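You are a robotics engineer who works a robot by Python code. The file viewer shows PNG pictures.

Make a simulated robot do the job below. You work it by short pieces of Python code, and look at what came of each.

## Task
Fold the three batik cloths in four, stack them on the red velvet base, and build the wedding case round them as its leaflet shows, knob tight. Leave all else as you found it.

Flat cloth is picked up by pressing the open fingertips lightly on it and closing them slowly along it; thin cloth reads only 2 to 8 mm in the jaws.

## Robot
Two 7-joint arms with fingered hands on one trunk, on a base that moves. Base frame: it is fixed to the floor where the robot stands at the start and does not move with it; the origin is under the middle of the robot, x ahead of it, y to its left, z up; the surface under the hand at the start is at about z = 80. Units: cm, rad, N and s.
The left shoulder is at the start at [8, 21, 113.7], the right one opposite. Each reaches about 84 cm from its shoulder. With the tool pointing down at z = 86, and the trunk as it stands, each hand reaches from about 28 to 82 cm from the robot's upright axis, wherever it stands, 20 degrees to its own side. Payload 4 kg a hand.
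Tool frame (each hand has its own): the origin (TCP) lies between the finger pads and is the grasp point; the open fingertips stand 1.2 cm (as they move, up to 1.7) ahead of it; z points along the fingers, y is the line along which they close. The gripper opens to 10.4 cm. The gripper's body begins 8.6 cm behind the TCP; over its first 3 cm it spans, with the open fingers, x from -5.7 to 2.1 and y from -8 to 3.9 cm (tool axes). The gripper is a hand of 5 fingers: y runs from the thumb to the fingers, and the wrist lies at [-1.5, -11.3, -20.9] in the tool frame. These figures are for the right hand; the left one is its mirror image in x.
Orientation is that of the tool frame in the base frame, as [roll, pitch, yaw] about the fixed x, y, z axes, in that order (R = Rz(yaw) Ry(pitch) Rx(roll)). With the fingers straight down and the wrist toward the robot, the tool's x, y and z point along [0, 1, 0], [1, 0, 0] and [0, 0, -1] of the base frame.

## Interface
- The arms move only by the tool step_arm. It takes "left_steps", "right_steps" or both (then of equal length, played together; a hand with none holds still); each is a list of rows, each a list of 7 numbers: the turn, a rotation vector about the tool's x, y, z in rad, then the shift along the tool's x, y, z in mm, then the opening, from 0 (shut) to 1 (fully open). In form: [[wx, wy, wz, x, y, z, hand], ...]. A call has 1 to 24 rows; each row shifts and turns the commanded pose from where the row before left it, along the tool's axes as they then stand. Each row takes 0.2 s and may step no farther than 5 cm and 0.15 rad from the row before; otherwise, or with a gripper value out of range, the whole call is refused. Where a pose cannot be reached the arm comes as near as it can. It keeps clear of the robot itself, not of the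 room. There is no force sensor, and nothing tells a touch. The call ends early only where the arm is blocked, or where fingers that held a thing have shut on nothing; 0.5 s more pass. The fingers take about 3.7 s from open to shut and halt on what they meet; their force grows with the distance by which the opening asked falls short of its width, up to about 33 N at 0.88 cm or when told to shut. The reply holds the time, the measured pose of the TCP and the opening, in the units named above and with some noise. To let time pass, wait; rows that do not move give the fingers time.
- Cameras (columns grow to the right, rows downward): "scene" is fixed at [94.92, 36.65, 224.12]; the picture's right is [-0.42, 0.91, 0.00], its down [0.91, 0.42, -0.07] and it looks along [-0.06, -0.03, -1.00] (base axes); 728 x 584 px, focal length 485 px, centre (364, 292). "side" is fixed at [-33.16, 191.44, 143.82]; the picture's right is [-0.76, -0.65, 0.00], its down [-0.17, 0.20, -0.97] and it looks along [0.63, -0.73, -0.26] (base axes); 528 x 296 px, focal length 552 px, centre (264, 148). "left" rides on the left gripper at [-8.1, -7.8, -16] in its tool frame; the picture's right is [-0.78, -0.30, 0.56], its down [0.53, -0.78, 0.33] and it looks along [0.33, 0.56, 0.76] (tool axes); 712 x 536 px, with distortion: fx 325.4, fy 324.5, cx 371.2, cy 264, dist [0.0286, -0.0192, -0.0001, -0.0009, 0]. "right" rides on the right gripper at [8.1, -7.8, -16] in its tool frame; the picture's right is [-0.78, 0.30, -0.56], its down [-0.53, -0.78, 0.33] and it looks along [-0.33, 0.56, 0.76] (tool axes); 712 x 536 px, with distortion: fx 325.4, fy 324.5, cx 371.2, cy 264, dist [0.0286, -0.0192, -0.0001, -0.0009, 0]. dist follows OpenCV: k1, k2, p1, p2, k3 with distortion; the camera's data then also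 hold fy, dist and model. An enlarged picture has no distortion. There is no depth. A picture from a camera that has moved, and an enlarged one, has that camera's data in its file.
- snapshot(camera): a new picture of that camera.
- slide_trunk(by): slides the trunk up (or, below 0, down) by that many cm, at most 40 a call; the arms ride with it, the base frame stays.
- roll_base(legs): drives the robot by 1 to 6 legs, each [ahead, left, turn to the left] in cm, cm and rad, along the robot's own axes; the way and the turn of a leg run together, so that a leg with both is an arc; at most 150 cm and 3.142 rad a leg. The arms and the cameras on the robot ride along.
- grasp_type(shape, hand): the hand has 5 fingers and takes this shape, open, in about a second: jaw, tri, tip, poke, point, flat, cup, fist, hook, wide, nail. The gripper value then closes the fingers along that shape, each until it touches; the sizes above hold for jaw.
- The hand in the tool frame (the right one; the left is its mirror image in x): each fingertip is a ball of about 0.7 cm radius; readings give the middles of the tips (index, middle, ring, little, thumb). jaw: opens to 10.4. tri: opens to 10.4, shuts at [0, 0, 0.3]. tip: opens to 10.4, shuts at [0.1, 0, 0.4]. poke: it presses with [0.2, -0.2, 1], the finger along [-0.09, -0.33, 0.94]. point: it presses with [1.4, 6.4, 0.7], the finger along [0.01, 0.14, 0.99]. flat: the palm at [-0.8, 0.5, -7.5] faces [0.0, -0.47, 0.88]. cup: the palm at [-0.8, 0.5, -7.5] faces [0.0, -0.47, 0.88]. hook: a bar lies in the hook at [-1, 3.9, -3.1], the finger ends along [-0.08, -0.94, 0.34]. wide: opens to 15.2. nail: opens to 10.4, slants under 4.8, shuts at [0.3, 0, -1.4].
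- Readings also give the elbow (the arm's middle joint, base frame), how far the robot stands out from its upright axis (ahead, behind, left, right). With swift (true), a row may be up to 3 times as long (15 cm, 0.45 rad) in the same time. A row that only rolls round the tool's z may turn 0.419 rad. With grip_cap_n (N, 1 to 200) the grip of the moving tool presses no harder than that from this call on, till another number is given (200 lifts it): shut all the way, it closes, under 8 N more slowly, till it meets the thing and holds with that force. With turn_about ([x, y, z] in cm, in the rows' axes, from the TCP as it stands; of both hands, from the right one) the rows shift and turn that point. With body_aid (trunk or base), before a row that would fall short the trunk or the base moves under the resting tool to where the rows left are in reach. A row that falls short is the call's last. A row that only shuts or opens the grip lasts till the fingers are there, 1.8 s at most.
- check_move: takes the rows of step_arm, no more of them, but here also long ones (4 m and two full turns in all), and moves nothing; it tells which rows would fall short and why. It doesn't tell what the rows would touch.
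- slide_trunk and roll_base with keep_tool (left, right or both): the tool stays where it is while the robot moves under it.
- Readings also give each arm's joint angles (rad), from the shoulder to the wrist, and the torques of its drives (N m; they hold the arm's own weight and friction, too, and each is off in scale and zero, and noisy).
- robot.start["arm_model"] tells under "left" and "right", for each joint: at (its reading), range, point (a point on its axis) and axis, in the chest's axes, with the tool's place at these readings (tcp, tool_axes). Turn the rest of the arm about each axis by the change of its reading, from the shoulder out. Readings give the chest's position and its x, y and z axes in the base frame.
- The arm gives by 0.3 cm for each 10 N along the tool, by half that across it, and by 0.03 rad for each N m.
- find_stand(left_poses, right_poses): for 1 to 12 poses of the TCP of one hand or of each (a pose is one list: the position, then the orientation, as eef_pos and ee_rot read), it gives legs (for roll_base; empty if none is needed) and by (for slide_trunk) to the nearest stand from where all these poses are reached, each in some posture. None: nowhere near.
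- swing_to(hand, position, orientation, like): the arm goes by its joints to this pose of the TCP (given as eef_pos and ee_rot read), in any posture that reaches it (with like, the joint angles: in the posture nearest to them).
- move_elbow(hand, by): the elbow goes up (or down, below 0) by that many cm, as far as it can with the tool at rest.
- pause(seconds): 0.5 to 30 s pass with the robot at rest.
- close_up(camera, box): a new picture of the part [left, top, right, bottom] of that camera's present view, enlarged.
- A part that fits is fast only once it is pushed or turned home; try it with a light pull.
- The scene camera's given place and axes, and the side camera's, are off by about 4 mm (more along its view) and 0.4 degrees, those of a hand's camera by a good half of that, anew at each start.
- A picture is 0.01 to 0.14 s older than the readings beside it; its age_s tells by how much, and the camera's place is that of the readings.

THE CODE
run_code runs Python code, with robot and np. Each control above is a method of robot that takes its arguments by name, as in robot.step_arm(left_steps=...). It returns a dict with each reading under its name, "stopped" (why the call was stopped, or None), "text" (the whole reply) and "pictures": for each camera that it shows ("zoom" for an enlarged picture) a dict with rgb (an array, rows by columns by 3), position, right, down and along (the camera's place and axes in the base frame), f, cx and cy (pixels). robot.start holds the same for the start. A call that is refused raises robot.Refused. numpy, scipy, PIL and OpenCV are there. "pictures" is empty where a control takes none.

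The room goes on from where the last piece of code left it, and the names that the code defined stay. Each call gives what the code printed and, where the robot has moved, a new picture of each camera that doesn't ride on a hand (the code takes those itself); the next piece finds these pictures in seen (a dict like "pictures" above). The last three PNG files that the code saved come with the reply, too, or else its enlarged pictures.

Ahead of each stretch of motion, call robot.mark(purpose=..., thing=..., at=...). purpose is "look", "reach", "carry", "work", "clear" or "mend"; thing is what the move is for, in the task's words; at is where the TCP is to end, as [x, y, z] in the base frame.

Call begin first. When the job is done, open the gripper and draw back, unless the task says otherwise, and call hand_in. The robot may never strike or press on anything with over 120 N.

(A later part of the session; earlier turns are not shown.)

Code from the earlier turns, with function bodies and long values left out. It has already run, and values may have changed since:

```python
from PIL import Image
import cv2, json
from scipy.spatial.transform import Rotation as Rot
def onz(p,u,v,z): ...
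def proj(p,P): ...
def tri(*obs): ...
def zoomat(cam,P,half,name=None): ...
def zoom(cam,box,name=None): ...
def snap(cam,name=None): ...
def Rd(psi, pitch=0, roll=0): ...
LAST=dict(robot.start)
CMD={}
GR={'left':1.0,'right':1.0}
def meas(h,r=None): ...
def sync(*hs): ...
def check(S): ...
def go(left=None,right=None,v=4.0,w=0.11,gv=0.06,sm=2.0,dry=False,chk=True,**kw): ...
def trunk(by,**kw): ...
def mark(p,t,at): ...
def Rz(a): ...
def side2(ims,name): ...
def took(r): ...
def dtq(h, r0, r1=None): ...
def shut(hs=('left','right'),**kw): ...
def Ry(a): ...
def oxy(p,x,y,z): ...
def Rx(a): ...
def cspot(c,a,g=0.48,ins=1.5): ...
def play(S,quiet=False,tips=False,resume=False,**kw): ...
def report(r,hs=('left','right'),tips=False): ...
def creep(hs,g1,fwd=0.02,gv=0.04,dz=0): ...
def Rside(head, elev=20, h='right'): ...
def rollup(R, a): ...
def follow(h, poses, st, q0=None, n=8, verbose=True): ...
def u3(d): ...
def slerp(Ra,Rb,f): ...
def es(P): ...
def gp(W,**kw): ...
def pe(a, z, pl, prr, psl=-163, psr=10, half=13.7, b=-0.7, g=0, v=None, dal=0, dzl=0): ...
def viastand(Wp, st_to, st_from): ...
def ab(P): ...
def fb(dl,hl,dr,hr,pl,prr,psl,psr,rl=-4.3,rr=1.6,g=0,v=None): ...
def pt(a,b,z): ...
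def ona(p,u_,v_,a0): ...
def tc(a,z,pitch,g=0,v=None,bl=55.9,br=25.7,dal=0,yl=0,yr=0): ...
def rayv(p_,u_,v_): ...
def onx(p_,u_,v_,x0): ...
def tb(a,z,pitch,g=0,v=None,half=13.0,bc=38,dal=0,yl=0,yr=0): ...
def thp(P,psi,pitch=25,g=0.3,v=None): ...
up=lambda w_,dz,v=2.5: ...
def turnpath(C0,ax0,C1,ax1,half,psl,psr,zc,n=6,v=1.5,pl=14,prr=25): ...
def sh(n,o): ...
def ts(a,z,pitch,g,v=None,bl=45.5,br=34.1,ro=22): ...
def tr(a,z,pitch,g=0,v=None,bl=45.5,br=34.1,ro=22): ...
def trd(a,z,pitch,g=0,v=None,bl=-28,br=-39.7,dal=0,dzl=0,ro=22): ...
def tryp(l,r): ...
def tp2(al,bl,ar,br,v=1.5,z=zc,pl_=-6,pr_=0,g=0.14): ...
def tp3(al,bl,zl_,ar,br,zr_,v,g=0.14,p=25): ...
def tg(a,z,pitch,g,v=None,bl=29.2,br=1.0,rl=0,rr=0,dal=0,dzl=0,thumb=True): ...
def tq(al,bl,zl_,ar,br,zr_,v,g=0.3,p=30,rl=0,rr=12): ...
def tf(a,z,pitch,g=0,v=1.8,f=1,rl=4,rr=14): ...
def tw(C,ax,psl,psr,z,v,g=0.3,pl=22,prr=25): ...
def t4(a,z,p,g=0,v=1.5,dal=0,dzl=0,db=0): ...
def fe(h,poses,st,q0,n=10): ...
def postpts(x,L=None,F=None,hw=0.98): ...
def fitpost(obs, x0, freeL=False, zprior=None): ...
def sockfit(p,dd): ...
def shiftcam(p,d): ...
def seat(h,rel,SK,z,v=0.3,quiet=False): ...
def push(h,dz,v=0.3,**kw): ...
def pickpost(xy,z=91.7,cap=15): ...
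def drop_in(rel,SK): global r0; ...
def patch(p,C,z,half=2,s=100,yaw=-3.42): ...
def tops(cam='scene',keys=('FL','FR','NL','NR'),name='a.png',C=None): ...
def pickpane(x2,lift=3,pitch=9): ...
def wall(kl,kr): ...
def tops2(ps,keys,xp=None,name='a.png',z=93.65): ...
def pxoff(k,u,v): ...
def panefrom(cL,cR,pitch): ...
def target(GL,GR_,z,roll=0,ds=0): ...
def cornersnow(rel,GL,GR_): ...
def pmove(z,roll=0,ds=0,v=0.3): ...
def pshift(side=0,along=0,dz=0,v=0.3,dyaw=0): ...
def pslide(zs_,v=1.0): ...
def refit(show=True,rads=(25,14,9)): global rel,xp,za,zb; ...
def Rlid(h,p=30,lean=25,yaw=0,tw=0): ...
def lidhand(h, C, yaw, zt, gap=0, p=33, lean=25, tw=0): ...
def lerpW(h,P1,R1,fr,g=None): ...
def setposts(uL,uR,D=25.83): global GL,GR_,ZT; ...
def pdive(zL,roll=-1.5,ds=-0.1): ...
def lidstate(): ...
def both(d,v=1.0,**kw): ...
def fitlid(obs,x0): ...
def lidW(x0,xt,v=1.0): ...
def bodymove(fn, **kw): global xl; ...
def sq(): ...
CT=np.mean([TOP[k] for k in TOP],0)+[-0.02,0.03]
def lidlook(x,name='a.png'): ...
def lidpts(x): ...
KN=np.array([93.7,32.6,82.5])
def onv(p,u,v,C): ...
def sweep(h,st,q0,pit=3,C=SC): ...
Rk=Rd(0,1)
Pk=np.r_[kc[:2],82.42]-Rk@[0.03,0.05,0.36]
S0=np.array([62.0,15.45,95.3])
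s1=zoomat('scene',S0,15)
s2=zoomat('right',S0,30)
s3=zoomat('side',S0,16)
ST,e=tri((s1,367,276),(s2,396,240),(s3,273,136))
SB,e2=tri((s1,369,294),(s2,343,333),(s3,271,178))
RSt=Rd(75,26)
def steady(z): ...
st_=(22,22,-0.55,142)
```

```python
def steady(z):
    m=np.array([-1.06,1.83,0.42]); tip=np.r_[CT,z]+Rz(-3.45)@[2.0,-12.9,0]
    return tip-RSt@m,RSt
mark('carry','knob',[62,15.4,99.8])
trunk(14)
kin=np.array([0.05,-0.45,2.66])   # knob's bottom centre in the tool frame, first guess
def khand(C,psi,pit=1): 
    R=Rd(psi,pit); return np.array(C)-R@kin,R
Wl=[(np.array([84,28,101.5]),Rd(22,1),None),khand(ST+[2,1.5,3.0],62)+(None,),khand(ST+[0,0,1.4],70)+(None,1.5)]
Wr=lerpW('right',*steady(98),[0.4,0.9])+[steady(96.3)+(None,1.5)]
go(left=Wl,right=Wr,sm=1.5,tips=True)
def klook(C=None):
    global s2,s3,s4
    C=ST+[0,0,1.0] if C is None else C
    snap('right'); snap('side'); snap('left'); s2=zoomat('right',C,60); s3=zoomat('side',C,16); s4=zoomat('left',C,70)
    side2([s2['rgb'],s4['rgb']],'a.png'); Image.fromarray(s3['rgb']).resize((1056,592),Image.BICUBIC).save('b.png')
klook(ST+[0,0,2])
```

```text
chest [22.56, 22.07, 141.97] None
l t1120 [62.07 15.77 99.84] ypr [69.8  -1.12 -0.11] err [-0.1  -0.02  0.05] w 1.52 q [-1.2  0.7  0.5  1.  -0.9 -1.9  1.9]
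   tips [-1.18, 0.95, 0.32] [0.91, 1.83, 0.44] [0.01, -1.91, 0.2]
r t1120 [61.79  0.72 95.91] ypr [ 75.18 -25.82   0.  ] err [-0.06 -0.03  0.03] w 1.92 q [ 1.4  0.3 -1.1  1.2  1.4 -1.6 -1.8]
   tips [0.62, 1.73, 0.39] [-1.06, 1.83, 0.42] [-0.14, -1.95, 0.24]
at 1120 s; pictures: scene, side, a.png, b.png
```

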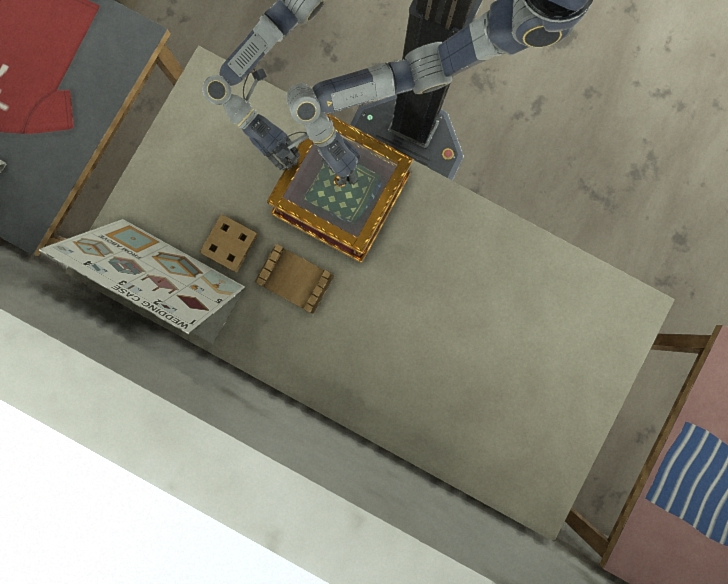

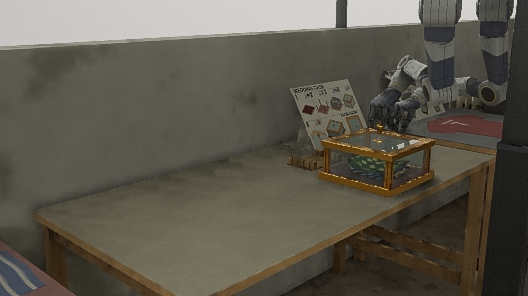

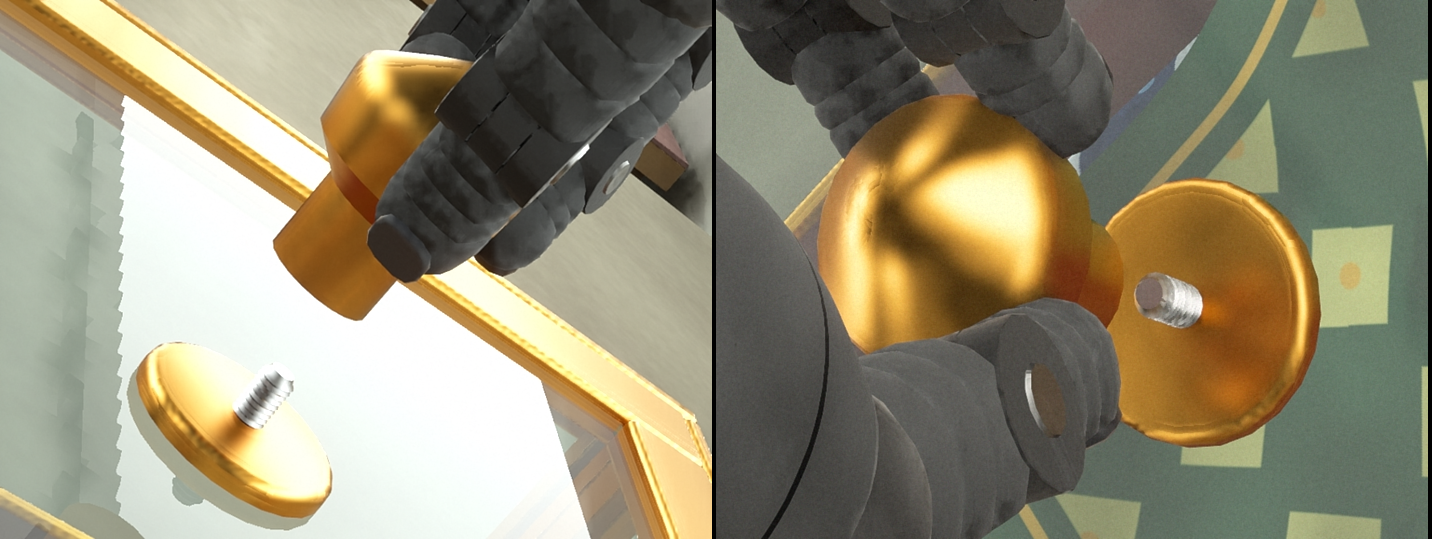

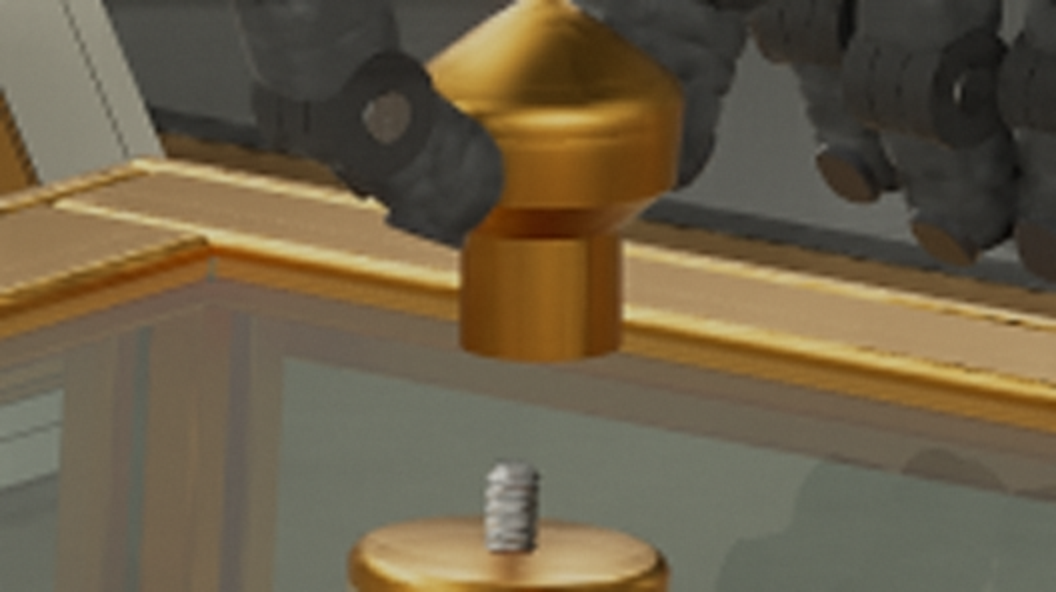

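```python
def difftri(obs,ref):
    # obs: (picture, uv of the point, uv of the reference point)
    return tri(*[(p,*(np.array(uv,float)+proj(p,ref)-np.array(uvr,float))) for p,uv,uvr in obs])
KB,e=difftri([(s2,(318.5,282),(281,374)),(s3,(541.5/2,344.5/2),(513/2,467/2))],ST); print(KB-ST,e)
KT,e=difftri([(s4,(868-716,200),(1153-716,293)),(s3,(547/2,-8/2),(513/2,467/2))],ST); print(KT-ST,e)
PROF=[(0.89,0),(0.89,1.3),(1.47,1.8),(1.56,2.85),(0.2,3.95)]
def kdraw(p,B,ax,ref=None,uvr=None,sc=1):
    im=np.array(Image.fromarray(p['rgb']).resize((p['rgb'].shape[1]*sc,p['rgb'].shape[0]*sc),Image.BICUBIC)); sh=np.zeros(2) if uvr is None else np.array(uvr)-proj(p,ref)
    e1=np.cross(ax,[1,0,0]); e1/=np.linalg.norm(e1); e2=np.cross(ax,e1); t=np.linspace(0,2*np.pi,40)[:,None]
    for r_,z_ in PROF:
        uv=(proj(p,B+z_*ax+r_*(np.cos(t)*e1+np.sin(t)*e2))+sh)*sc; cv2.polylines(im,[uv.round().astype(np.int32)],False,(0,255,255),1)
    return im
ax=(KT-KB)/np.linalg.norm(KT-KB); print(ax,np.linalg.norm(KT-KB))
side2([kdraw(s2,KB,ax,ST,(281,374)),kdraw(s4,KB,ax,ST,(437,293))],'a.png'); Image.fromarray(kdraw(s3,KB,ax,ST,(256.5,233.5),2)).save('b.png')
P,T=meas('left'); print(T.T@(KB-P),T.T@ax)
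```

```text
[-0.38  0.19  1.53] [0.0, 0.0]
[-0.31  0.39  5.63] [0.01, 0.01]
[0.02 0.05 1.  ] 4.110790011916527
[ 0.39 -0.35  2.59] [-0.    0.07 -1.  ]
at 1120 s; pictures: a.png, b.png
```

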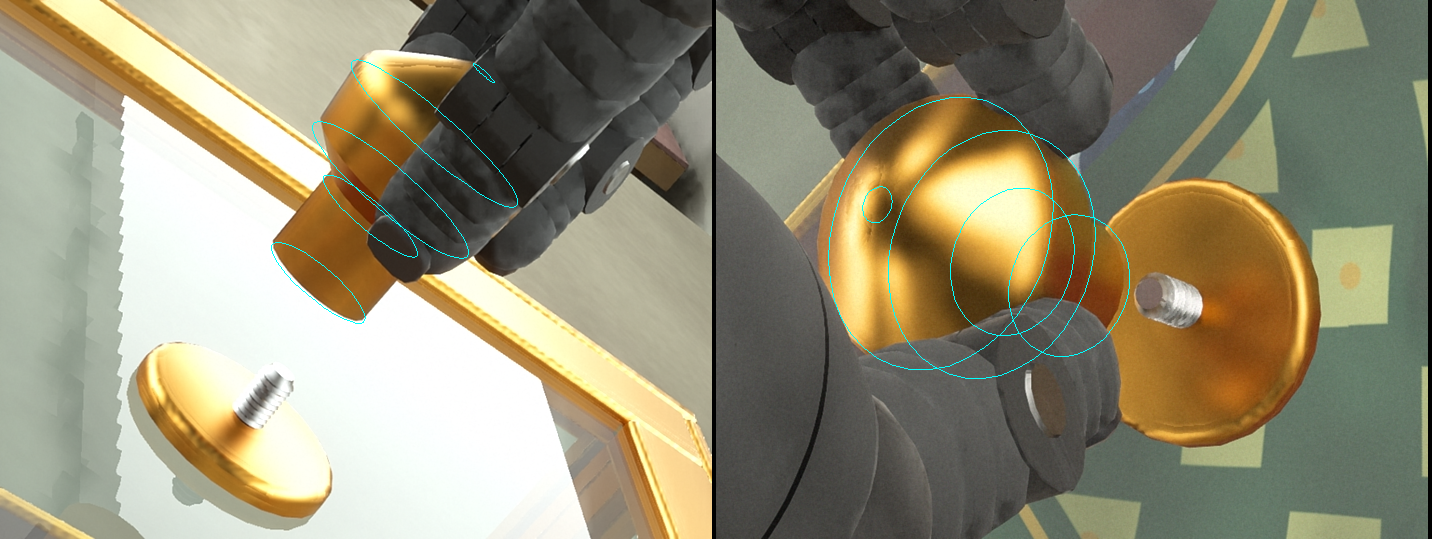

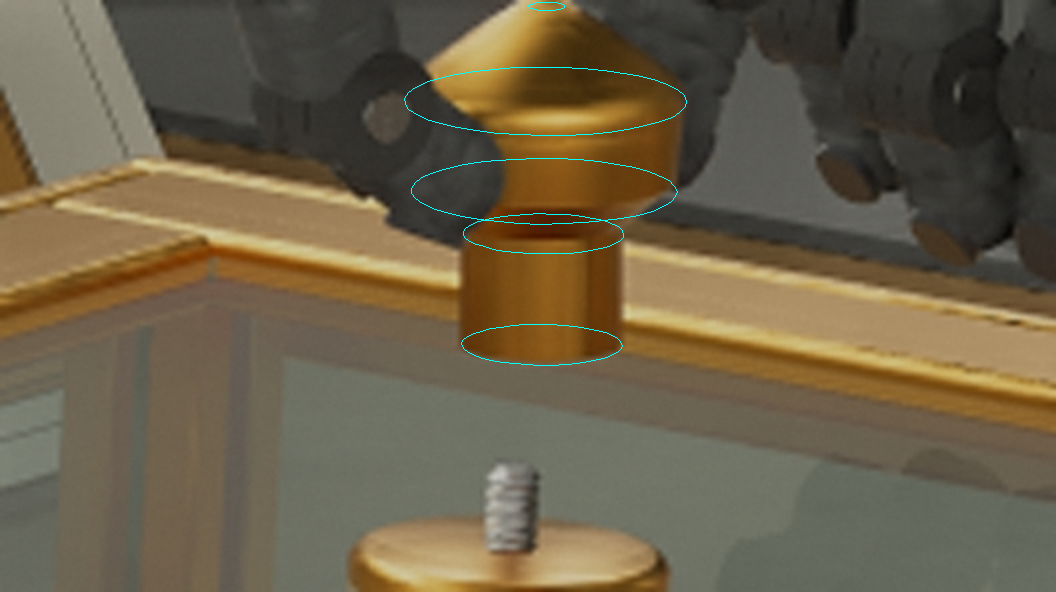

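```python
def rotbetween(a,b):
    v=np.cross(a,b); s=np.linalg.norm(v); return np.eye(3) if s<1e-9 else Rot.from_rotvec(v/s*np.arctan2(s,a@b)).as_matrix()
def kmove(KB,ax,Bt):
    D=rotbetween(ax,np.array([0,0,1.])); P,T=CMD['left']; return Bt+D@(P-KB),D@T
r2=dict(LAST)
go(left=[kmove(KB,ax,ST+[0,0,0.3])+(None,0.4)],right=[steady(95.0)+(None,0.4)],sm=0,tips=True)
print(dtq('right',r2)); klook(ST+[0,0,1.5])
```

```text
l t1122 [62.47 15.46 98.6 ] ypr [69.81 -3.7  -0.23] err [-0.04 -0.01  0.03] w 1.52 q [-1.2  0.7  0.5  0.9 -0.9 -1.9  2. ]
   tips [-1.1, 1.01, 0.39] [1.02, 1.85, 0.44] [-0.06, -1.85, 0.21]
r t1122 [61.8   0.71 94.92] ypr [ 75.21 -26.1   -0.32] err [-0.05 -0.04  0.34] w 2.0 q [ 1.4  0.3 -1.1  1.2  1.4 -1.6 -1.8]
   tips [0.62, 1.73, 0.39] [-1.06, 1.83, 0.42] [-0.14, -1.95, 0.24]
[ 1.07 -0.08 -7.45]
at 1122 s; pictures: scene, side, a.png, b.png
```

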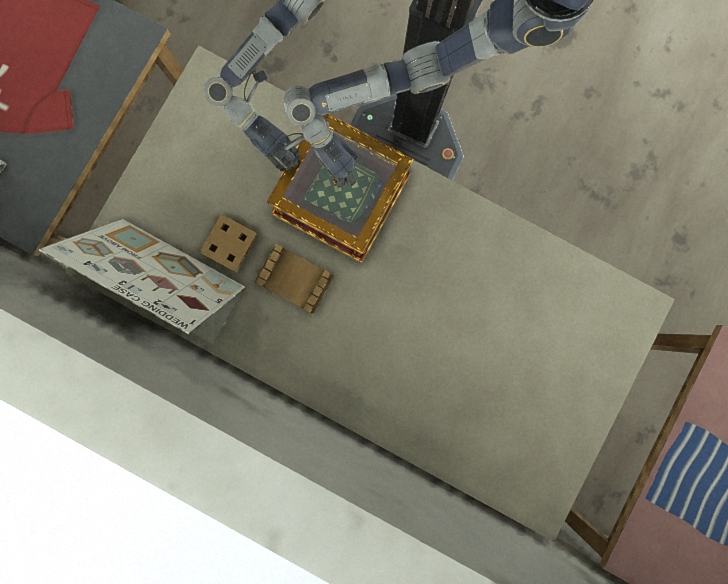

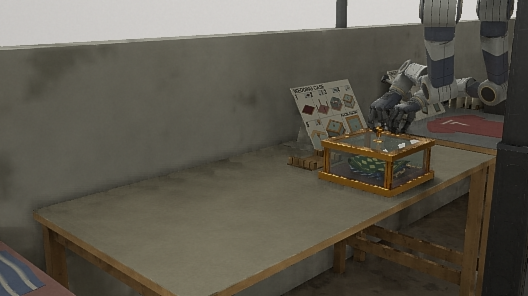

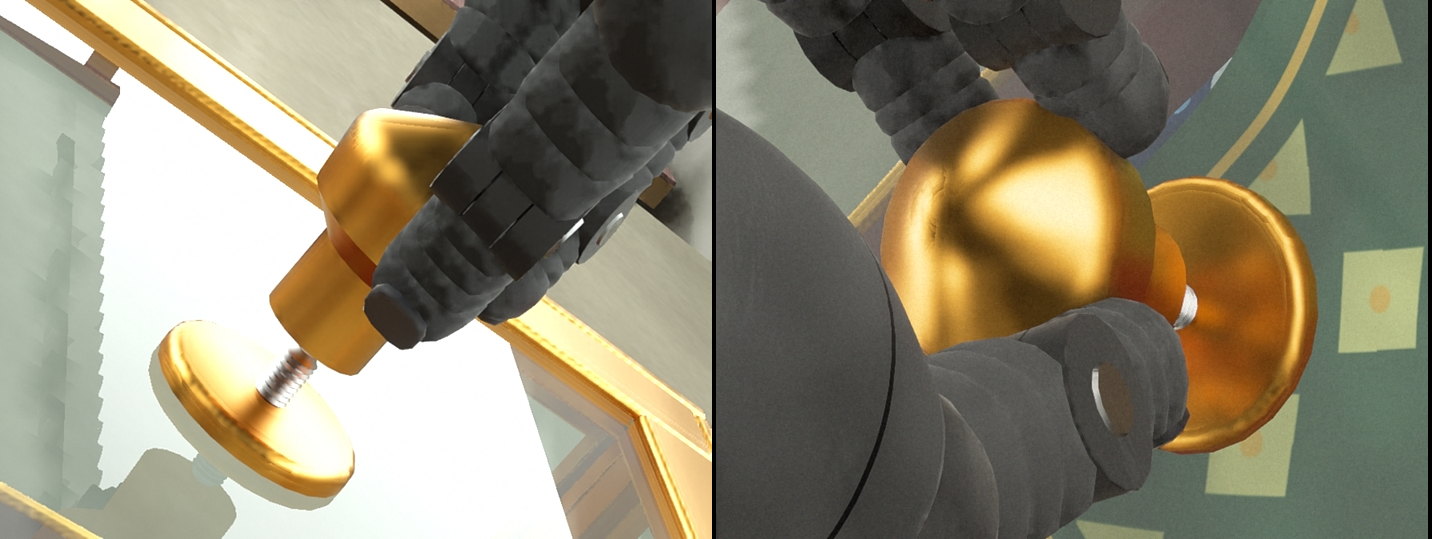

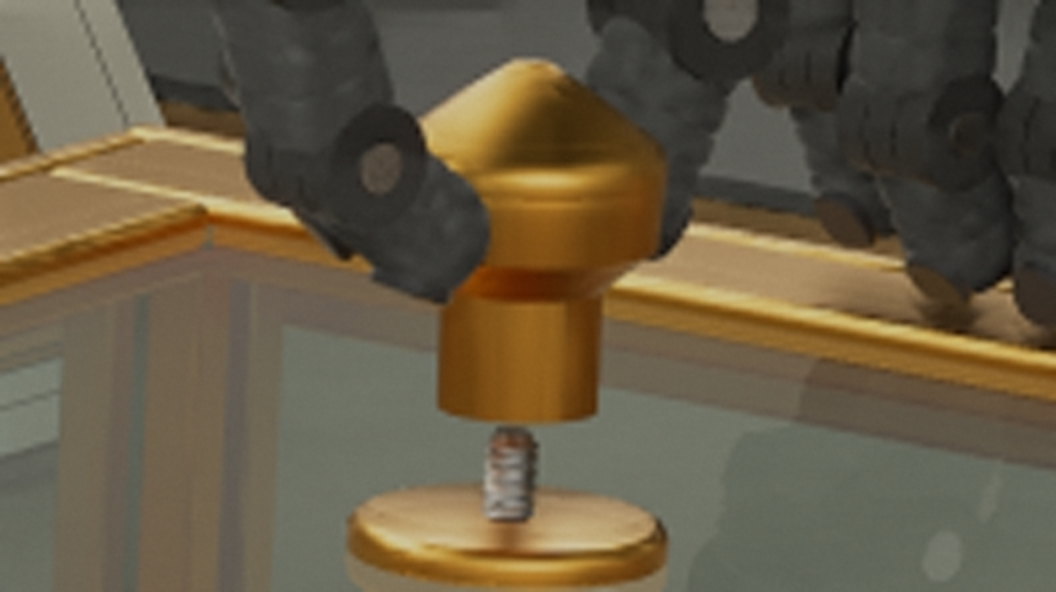

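```python
KB,e=difftri([(s2,(313.5,337),(304,358)),(s3,(517.5/2,406/2),(511/2,434/2))],ST); print(KB-ST,e)
KT,e=difftri([(s4,(932-716,204),proj(s4,ST)+(np.array([1183-716,304])-proj(s4,ST-[0,0,1.0]))),(s3,(532/2,62/2),(511/2,434/2))],ST); print(KT-ST,e)
ax=(KT-KB)/np.linalg.norm(KT-KB); print(ax)
side2([kdraw(s2,KB,ax,ST,(304,358)),kdraw(s3,KB,ax,ST,(255.5,217),1)],'a.png')
```

```text
[-0.08  0.04  0.35] [0.0, 0.0]
[-0.04  0.04  4.35] [0.01, 0.01]
[0.01 0.   1.  ]
at 1122 s; pictures: a.png
```

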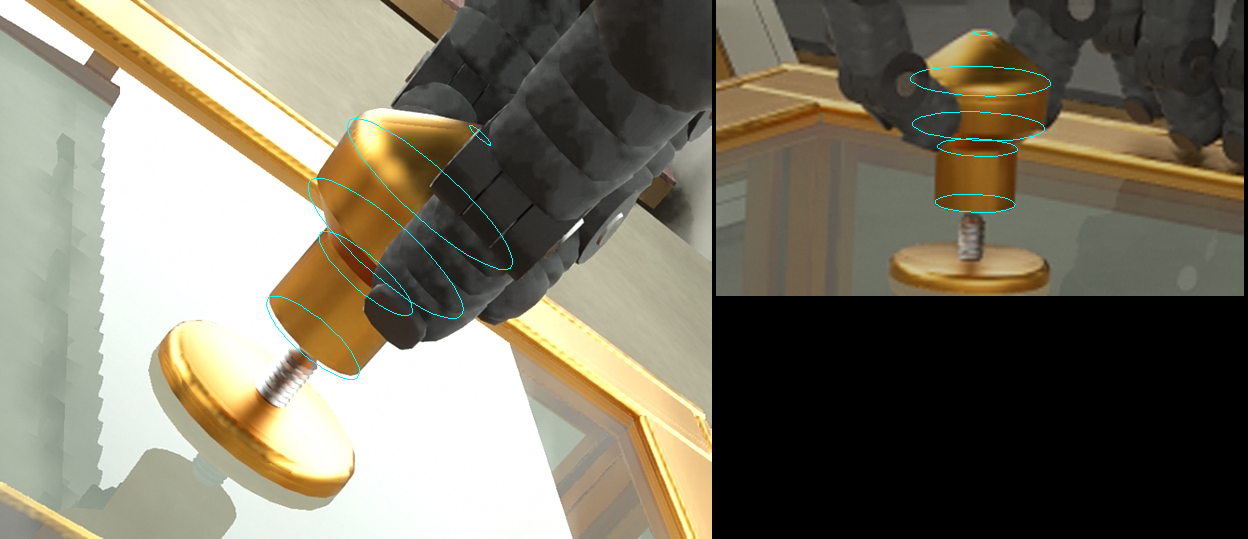

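```python
mark('work','knob',[62.5,15.4,97.5])
r3=dict(LAST); P,T=CMD['left']; z0=meas('left')[0][2]
go(left=[(P+[0.08,-0.04,-0.2],T,None,0.25),(P+[0.08,-0.04,-0.8],T,None,0.25)],sm=0,chk=False,tips=True)
print('F',dtq('left',r3),'dz',meas('left')[0][2]-z0); klook(ST+[0,0,1.0])
```

```text
l t1123 [62.61 15.43 97.87] ypr [69.81 -3.59 -0.17] err [ 0.02 -0.    0.1 ] w 1.6 q [-1.2  0.7  0.5  0.9 -0.9 -1.8  2. ]
   tips [-0.89, 1.13, 0.42] [1.14, 1.72, 0.34] [-0.08, -1.97, 0.21]
F [-1.48  0.89  0.88] dz -0.7299999999999898
at 1123 s; pictures: scene, side, a.png, b.png
```

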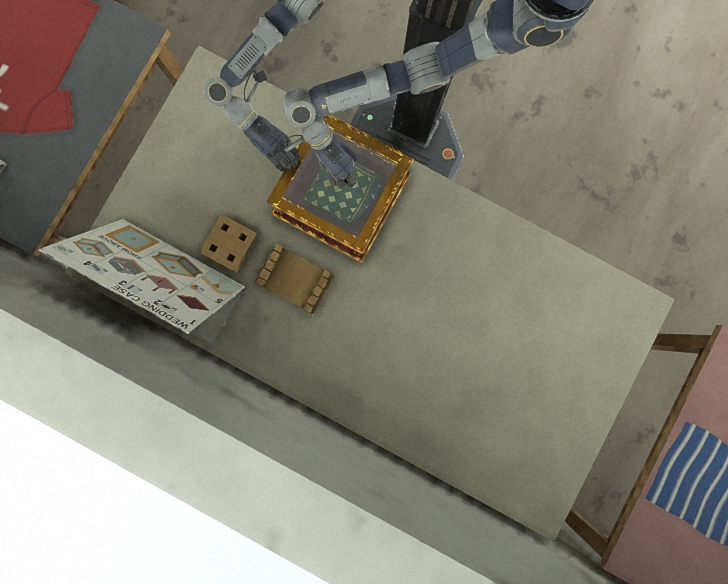

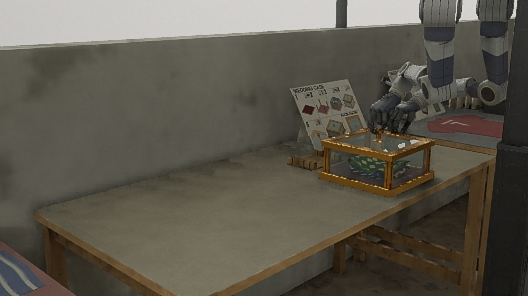

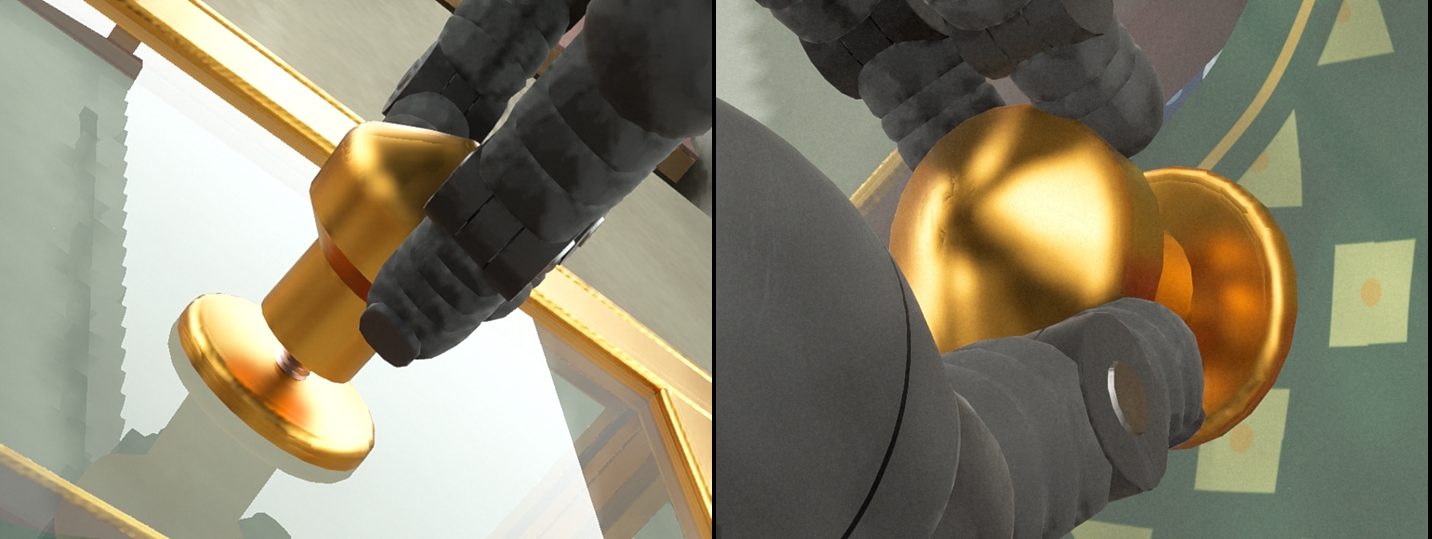

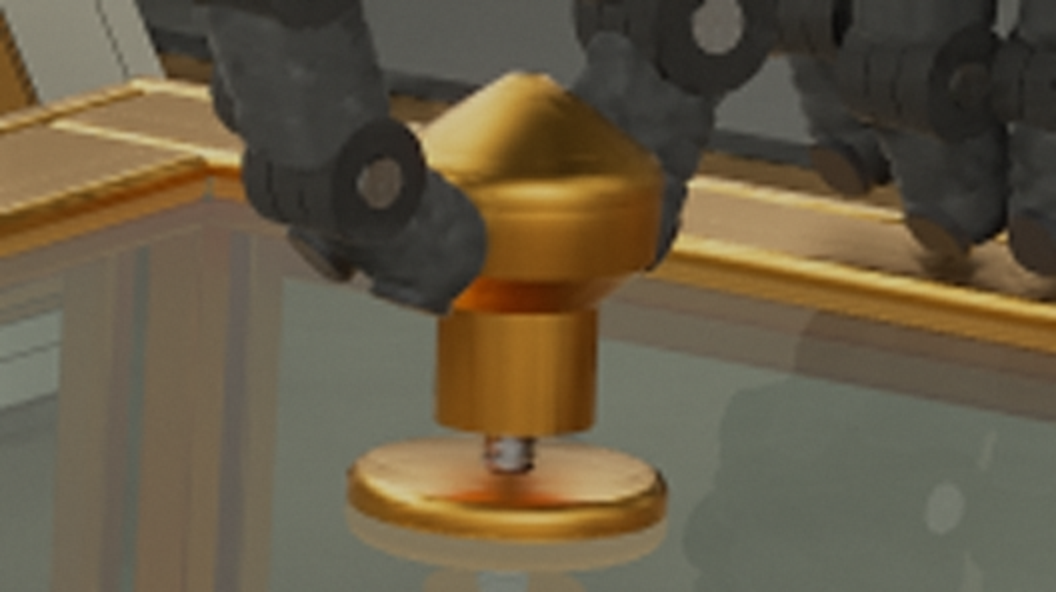

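```python
P,T=CMD['left']
go(left=[(P+[0.0,0,-0.45],T,None,0.25)],sm=0,chk=False,tips=True)
print('F',dtq('left',r3),'dz',meas('left')[0][2]-z0); klook(ST+[0,0,1.0])
```

```text
l t1124 [62.54 15.43 97.62] ypr [69.81 -3.7  -0.17] err [-0.05 -0.    0.3 ] w 1.6 q [-1.2  0.7  0.5  0.9 -0.9 -1.8  2. ]
   tips [-0.89, 1.13, 0.42] [1.14, 1.78, 0.29] [-0.08, -1.97, 0.21]
F [-1.94  0.2  -4.97] dz -0.9799999999999898
at 1124 s; pictures: scene, side, a.png, b.png
```

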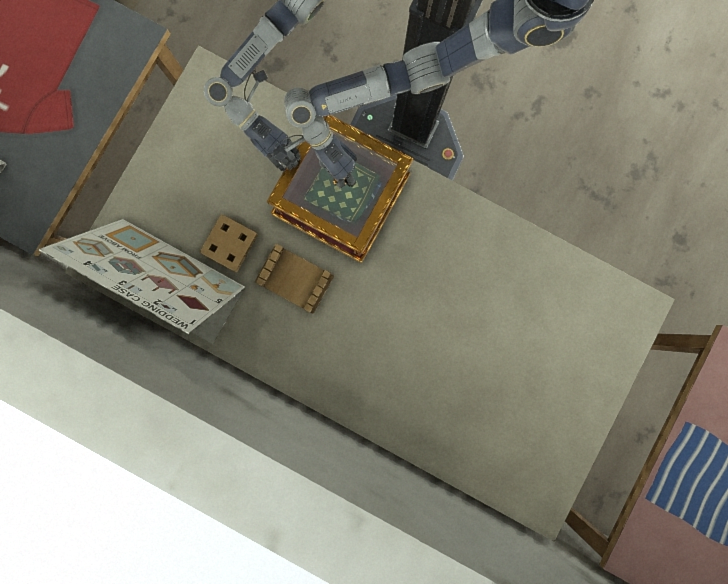

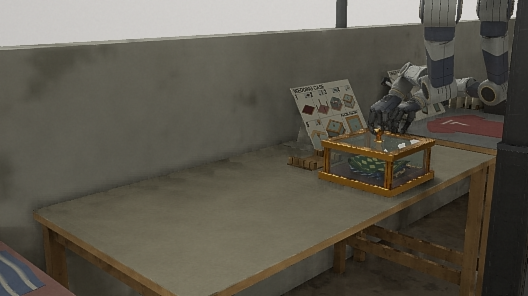

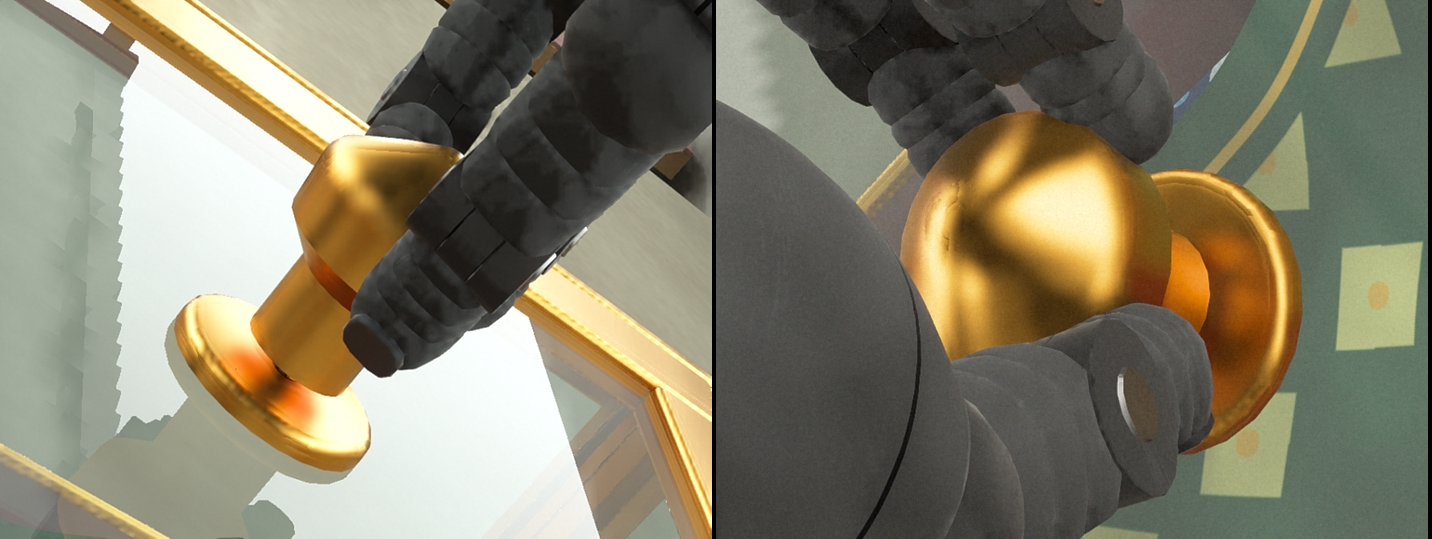

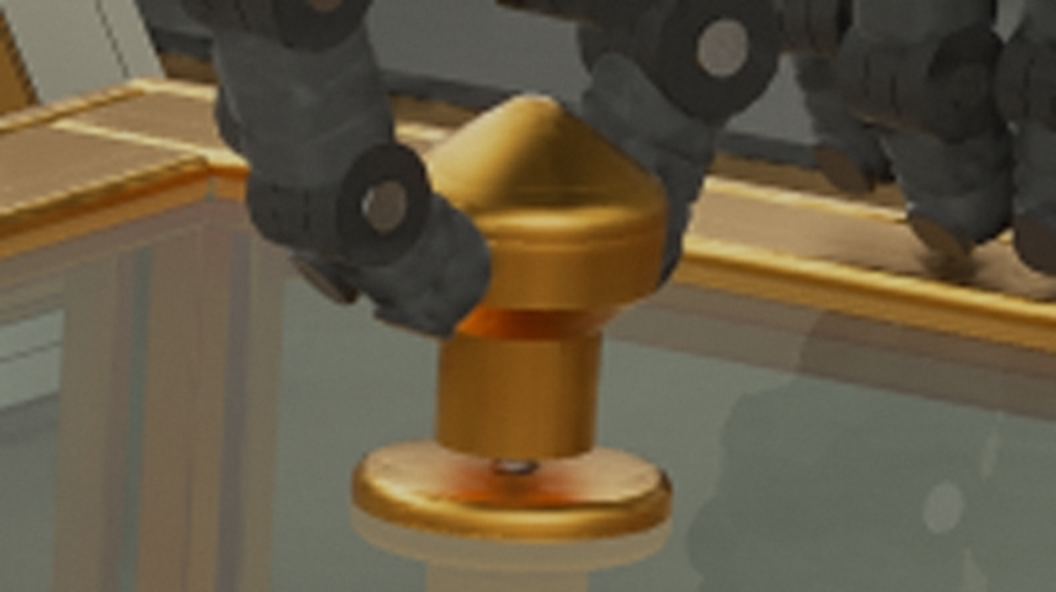

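```python
P,T=CMD['left']; kin=np.array([0.39,-0.35,2.59]); A=P+T@kin; print(A,ST)
A=np.r_[(A[:2]+ST[:2])/2,0]
def psi_now(): 
    y=CMD['left'][1][:,1]; return np.degrees(np.arctan2(y[1],y[0]))
def turnW(deg,dz=0,g=None,n=None):
    P,T=CMD['left']; n=n or int(np.ceil(abs(deg)/7.8)); W=[]
    for i in range(1,n+1):
        D=Rz(deg*i/n); W.append((A+D@(P-A)+[0,0,dz*i/n],D@T,GR['left'] if g is None else g))
    return W
def kstate():
    Pm,Tm=meas('left'); rv=Rot.from_matrix(Tm@CMD['left'][1].T).as_rotvec()
    print('psi %.0f'%psi_now(),'z %.2f'%Pm[2],'err',np.round(Pm-CMD['left'][0],2),'rot err',np.round(np.degrees(rv),2),'tq5-7',np.round(LAST['left_joint torques'][4:],2),'tips',[LAST['left_fingertips'][i] for i in(0,1,4)],'q',np.round(LAST['left_joint angles'],1))
def turn(deg,dz=0,chk=True,**kw):
    S={'left':turnW(deg,dz)}
    if chk:
        ok,t=check(S)
        if not ok: print(t); raise RuntimeError('short')
    play(S,quiet=True,**kw); kstate()
kstate(); print(check({'left':turnW(-185)}))
turn(-90,-0.03); klook(ST+[0,0,1.0])
```

```text
[62.16 15.41 94.71] [61.99 15.43 95.72]
psi 70 z 97.62 err [-0.05 -0.    0.3 ] rot err [-0.28 -0.1  -0.2 ] tq5-7 [ 0.21 -0.43 -0.34] tips [[-0.89, 1.13, 0.42], [1.14, 1.78, 0.29], [-0.08, -1.97, 0.21]] q [-1.2  0.7  0.5  0.9 -0.9 -1.8  2. ]
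(True, 'every row is in reach\nleft fingertips at the last pose, as now bent (base frame): [[60.2, 14.9, 96.9], [61.7, 13.4, 97.1], [64.1, 15.3, 103.7], [65.2, 15.0, 104.2], [62.2, 17.2, 96.9]]')
psi -20 z 97.59 err [-0.16  0.02  0.3 ] rot err [-0.05  0.26 -0.1 ] tq5-7 [-0.52  0.82 -0.29] tips [[-0.78, 0.94, 0.49], [0.94, 1.73, 0.33], [0.11, -1.99, 0.24]] q [-1.1  0.1  0.3  1.6 -0.4 -1.1  0.5]
at 1127 s; pictures: scene, side, a.png, b.png
```

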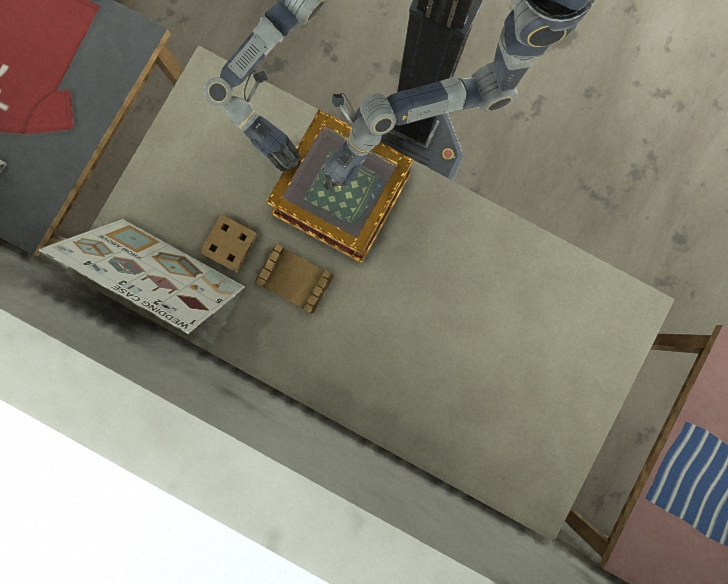

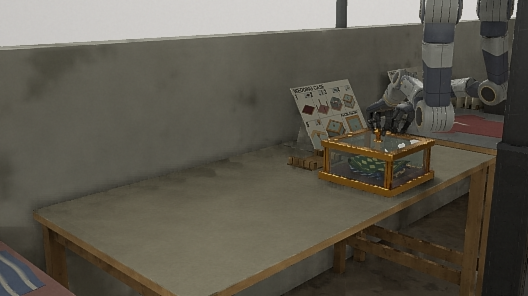

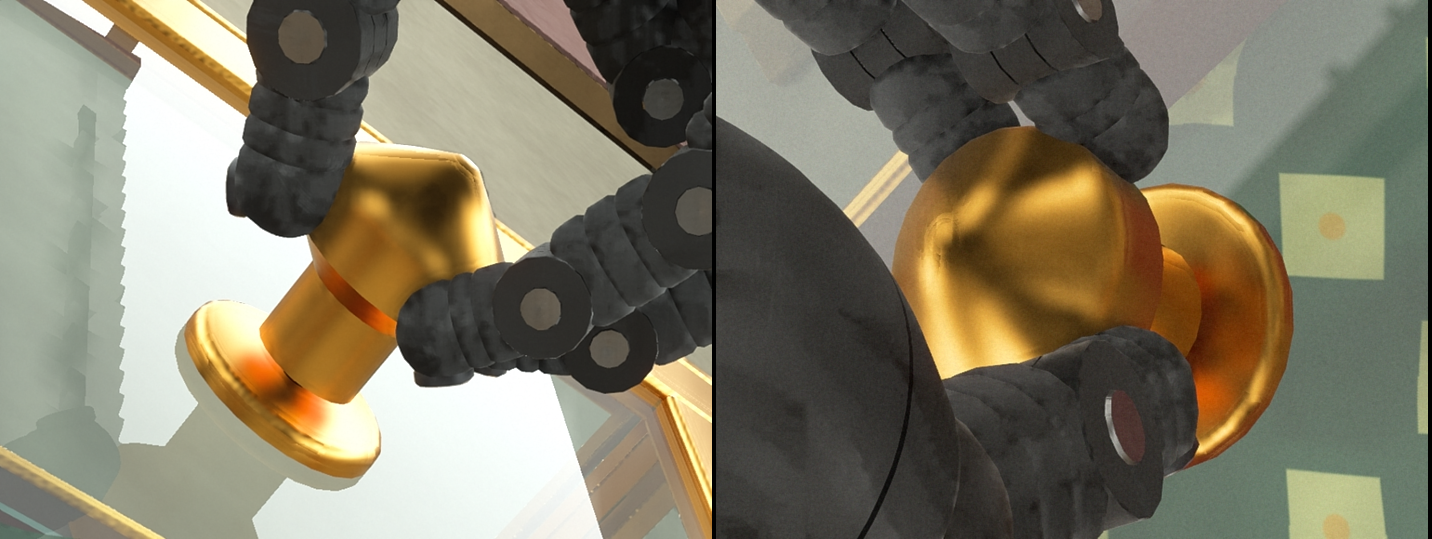

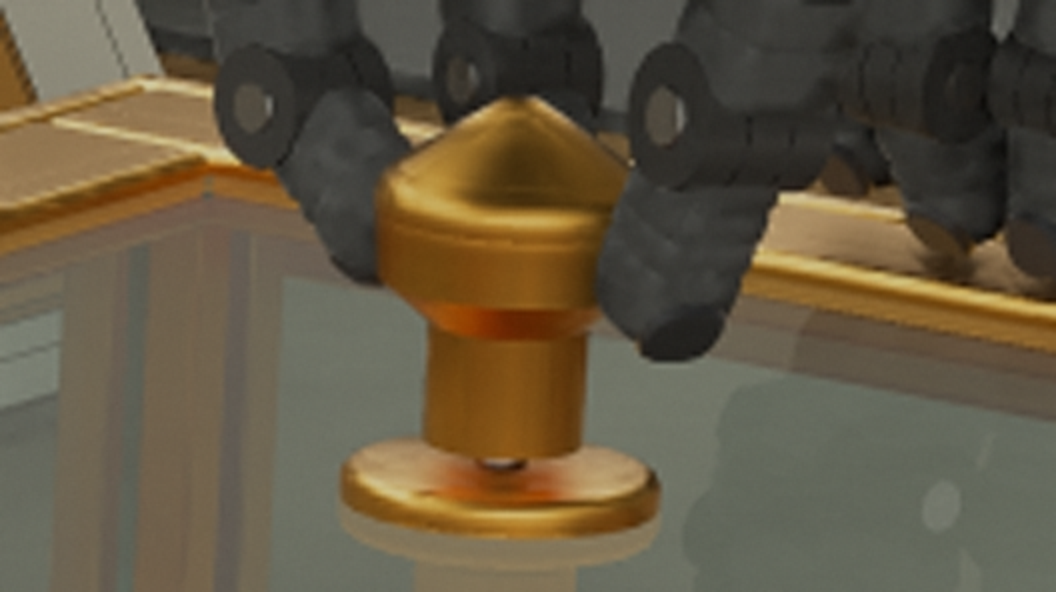

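```python
turn(-105,-0.03); klook(ST+[0,0,1.0])
```

```text
psi -125 z 97.56 err [-0.09  0.25  0.3 ] rot err [ 0.36 -0.08 -0.01] tq5-7 [ 1.17  1.06 -0.45] tips [[-0.78, 0.94, 0.49], [0.94, 1.73, 0.33], [-0.02, -2.08, 0.15]] q [-0.6  0.5  0.3  1.1  0.5 -1.8 -1.8]
at 1130 s; pictures: scene, side, a.png, b.png
```

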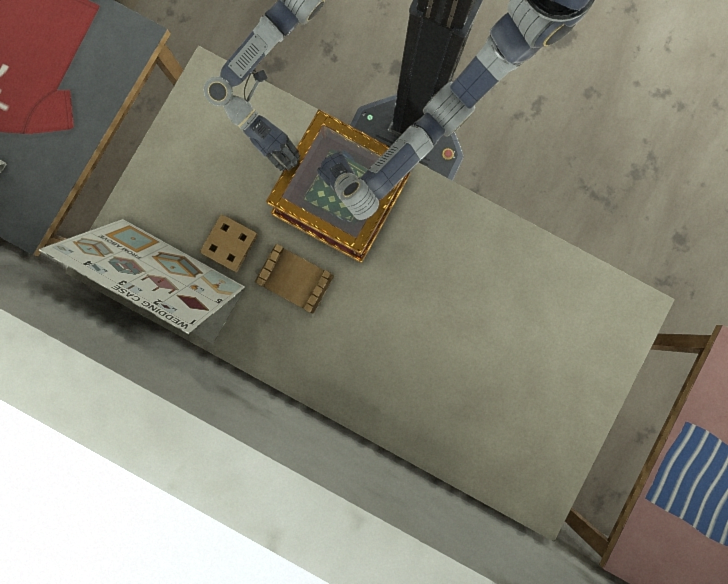

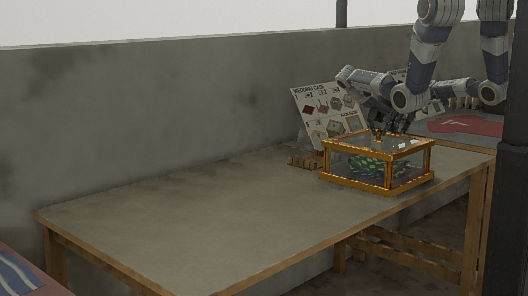

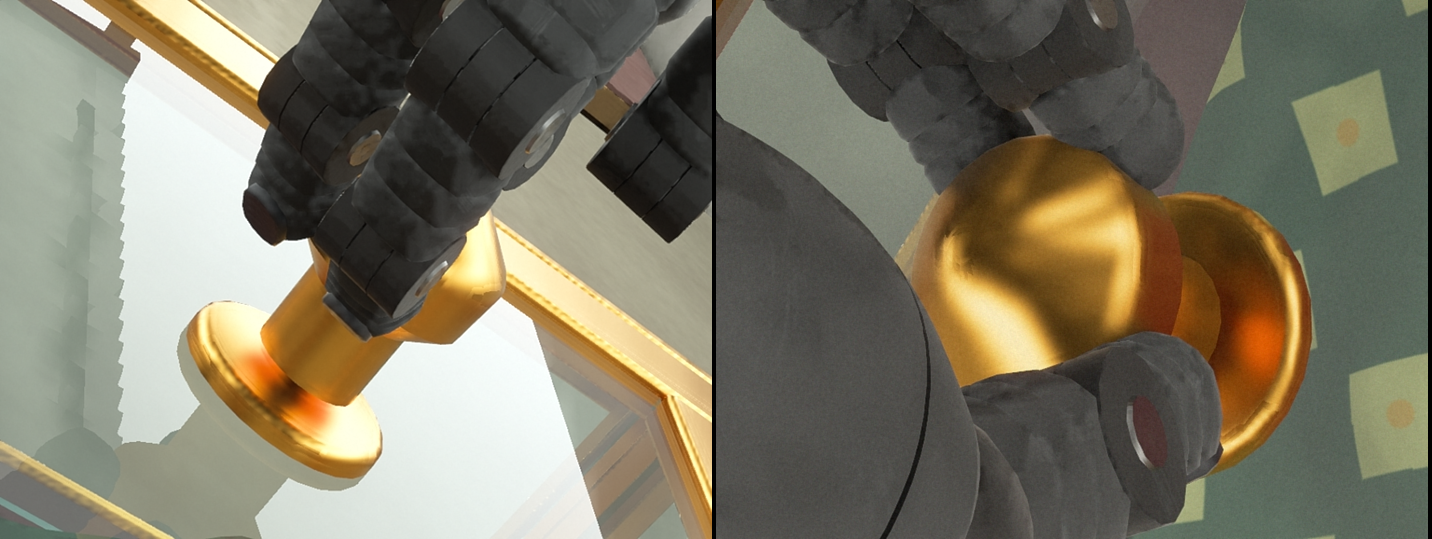

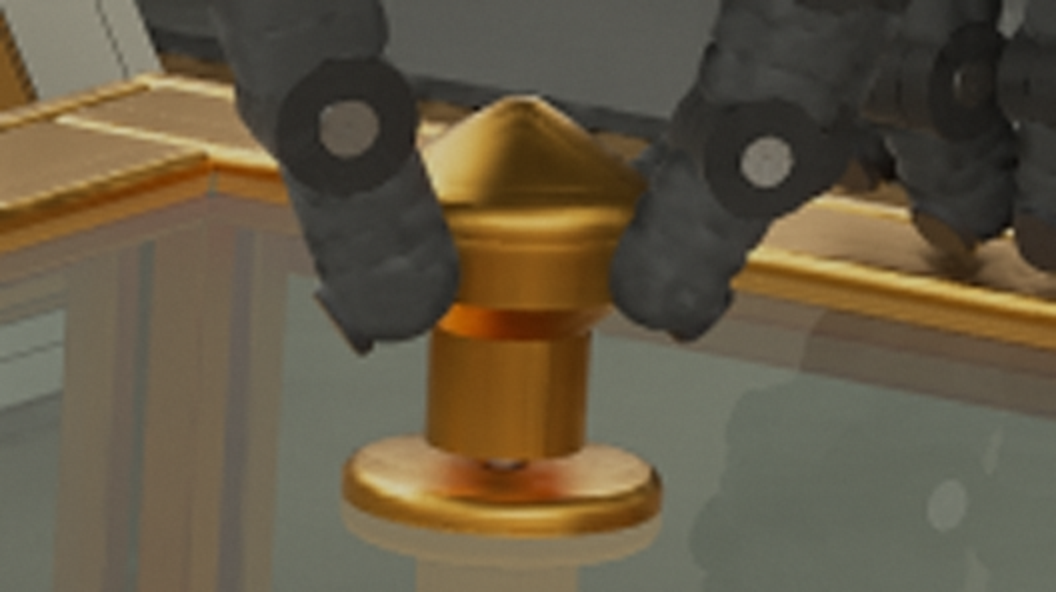

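```python
AX=np.array([62.1,15.4]); A=np.r_[AX,0]
def rollrows(deg,g,step):
    n=int(np.ceil(abs(np.radians(deg))/step)); w=np.ones(n); w[0]=w[-1]=0.6
    while (abs(np.radians(deg))*w/w.sum()).max()>step+1e-9: n+=1; w=np.ones(n); w[0]=w[-1]=0.6
    return [[0,0,float(-np.radians(deg)*k/w.sum()),0,0,0,g] for k in w]
def roll(deg,g,step,**kw):
    r=took(robot.step_arm(left_steps=rollrows(deg,g,step),**kw))
    if r['stopped']: print('STOPPED',r['stopped']); sync('left'); GR['left']=g; raise RuntimeError('stopped')
    CMD['left']=(CMD['left'][0],Rz(deg)@CMD['left'][1]); GR['left']=g
def kgap(show=False):
    snap('side'); p=zoomat('side',ST+[0,0,1.0],16); im=p['rgb'].astype(float); gold=im[...,0]-im[...,2]
    return p,gold
go(left=[(CMD['left'][0]+[0,0,0.25],None,0.45)],sm=0,gv=1.0,chk=False,quiet=True)
go(left=[(np.r_[AX,97.62],Rd(-117,0),0.45,1.0)],sm=0,w=0.145,chk=False,quiet=True)
print(robot.check_move(left_steps=rollrows(192,0.45,0.4))['text'][:200])
roll(192,0.45,0.4); kstate(); klook(ST+[0,0,1.0])
```

```text
every row is in reach
left fingertips at the last pose, as now bent (base frame): [[63.7, 18.2, 97.2], [62.0, 18.6, 97.2], [59.5, 15.5, 103.2], [58.4, 15.5, 103.9], [61.3, 12.3, 97.3]]
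psi 75 z 97.68 err [-0.04  0.08  0.06] rot err [ 0.2  -0.05  0.01] tq5-7 [-0.71 -0.19 -0.14] tips [[-0.85, 3.09, 0.42], [0.91, 2.98, 0.42], [-0.04, -3.17, 0.38]] q [-1.2  0.7  0.6  0.9 -0.9 -1.8  2. ]
at 1134 s; pictures: scene, side, a.png, b.png
```

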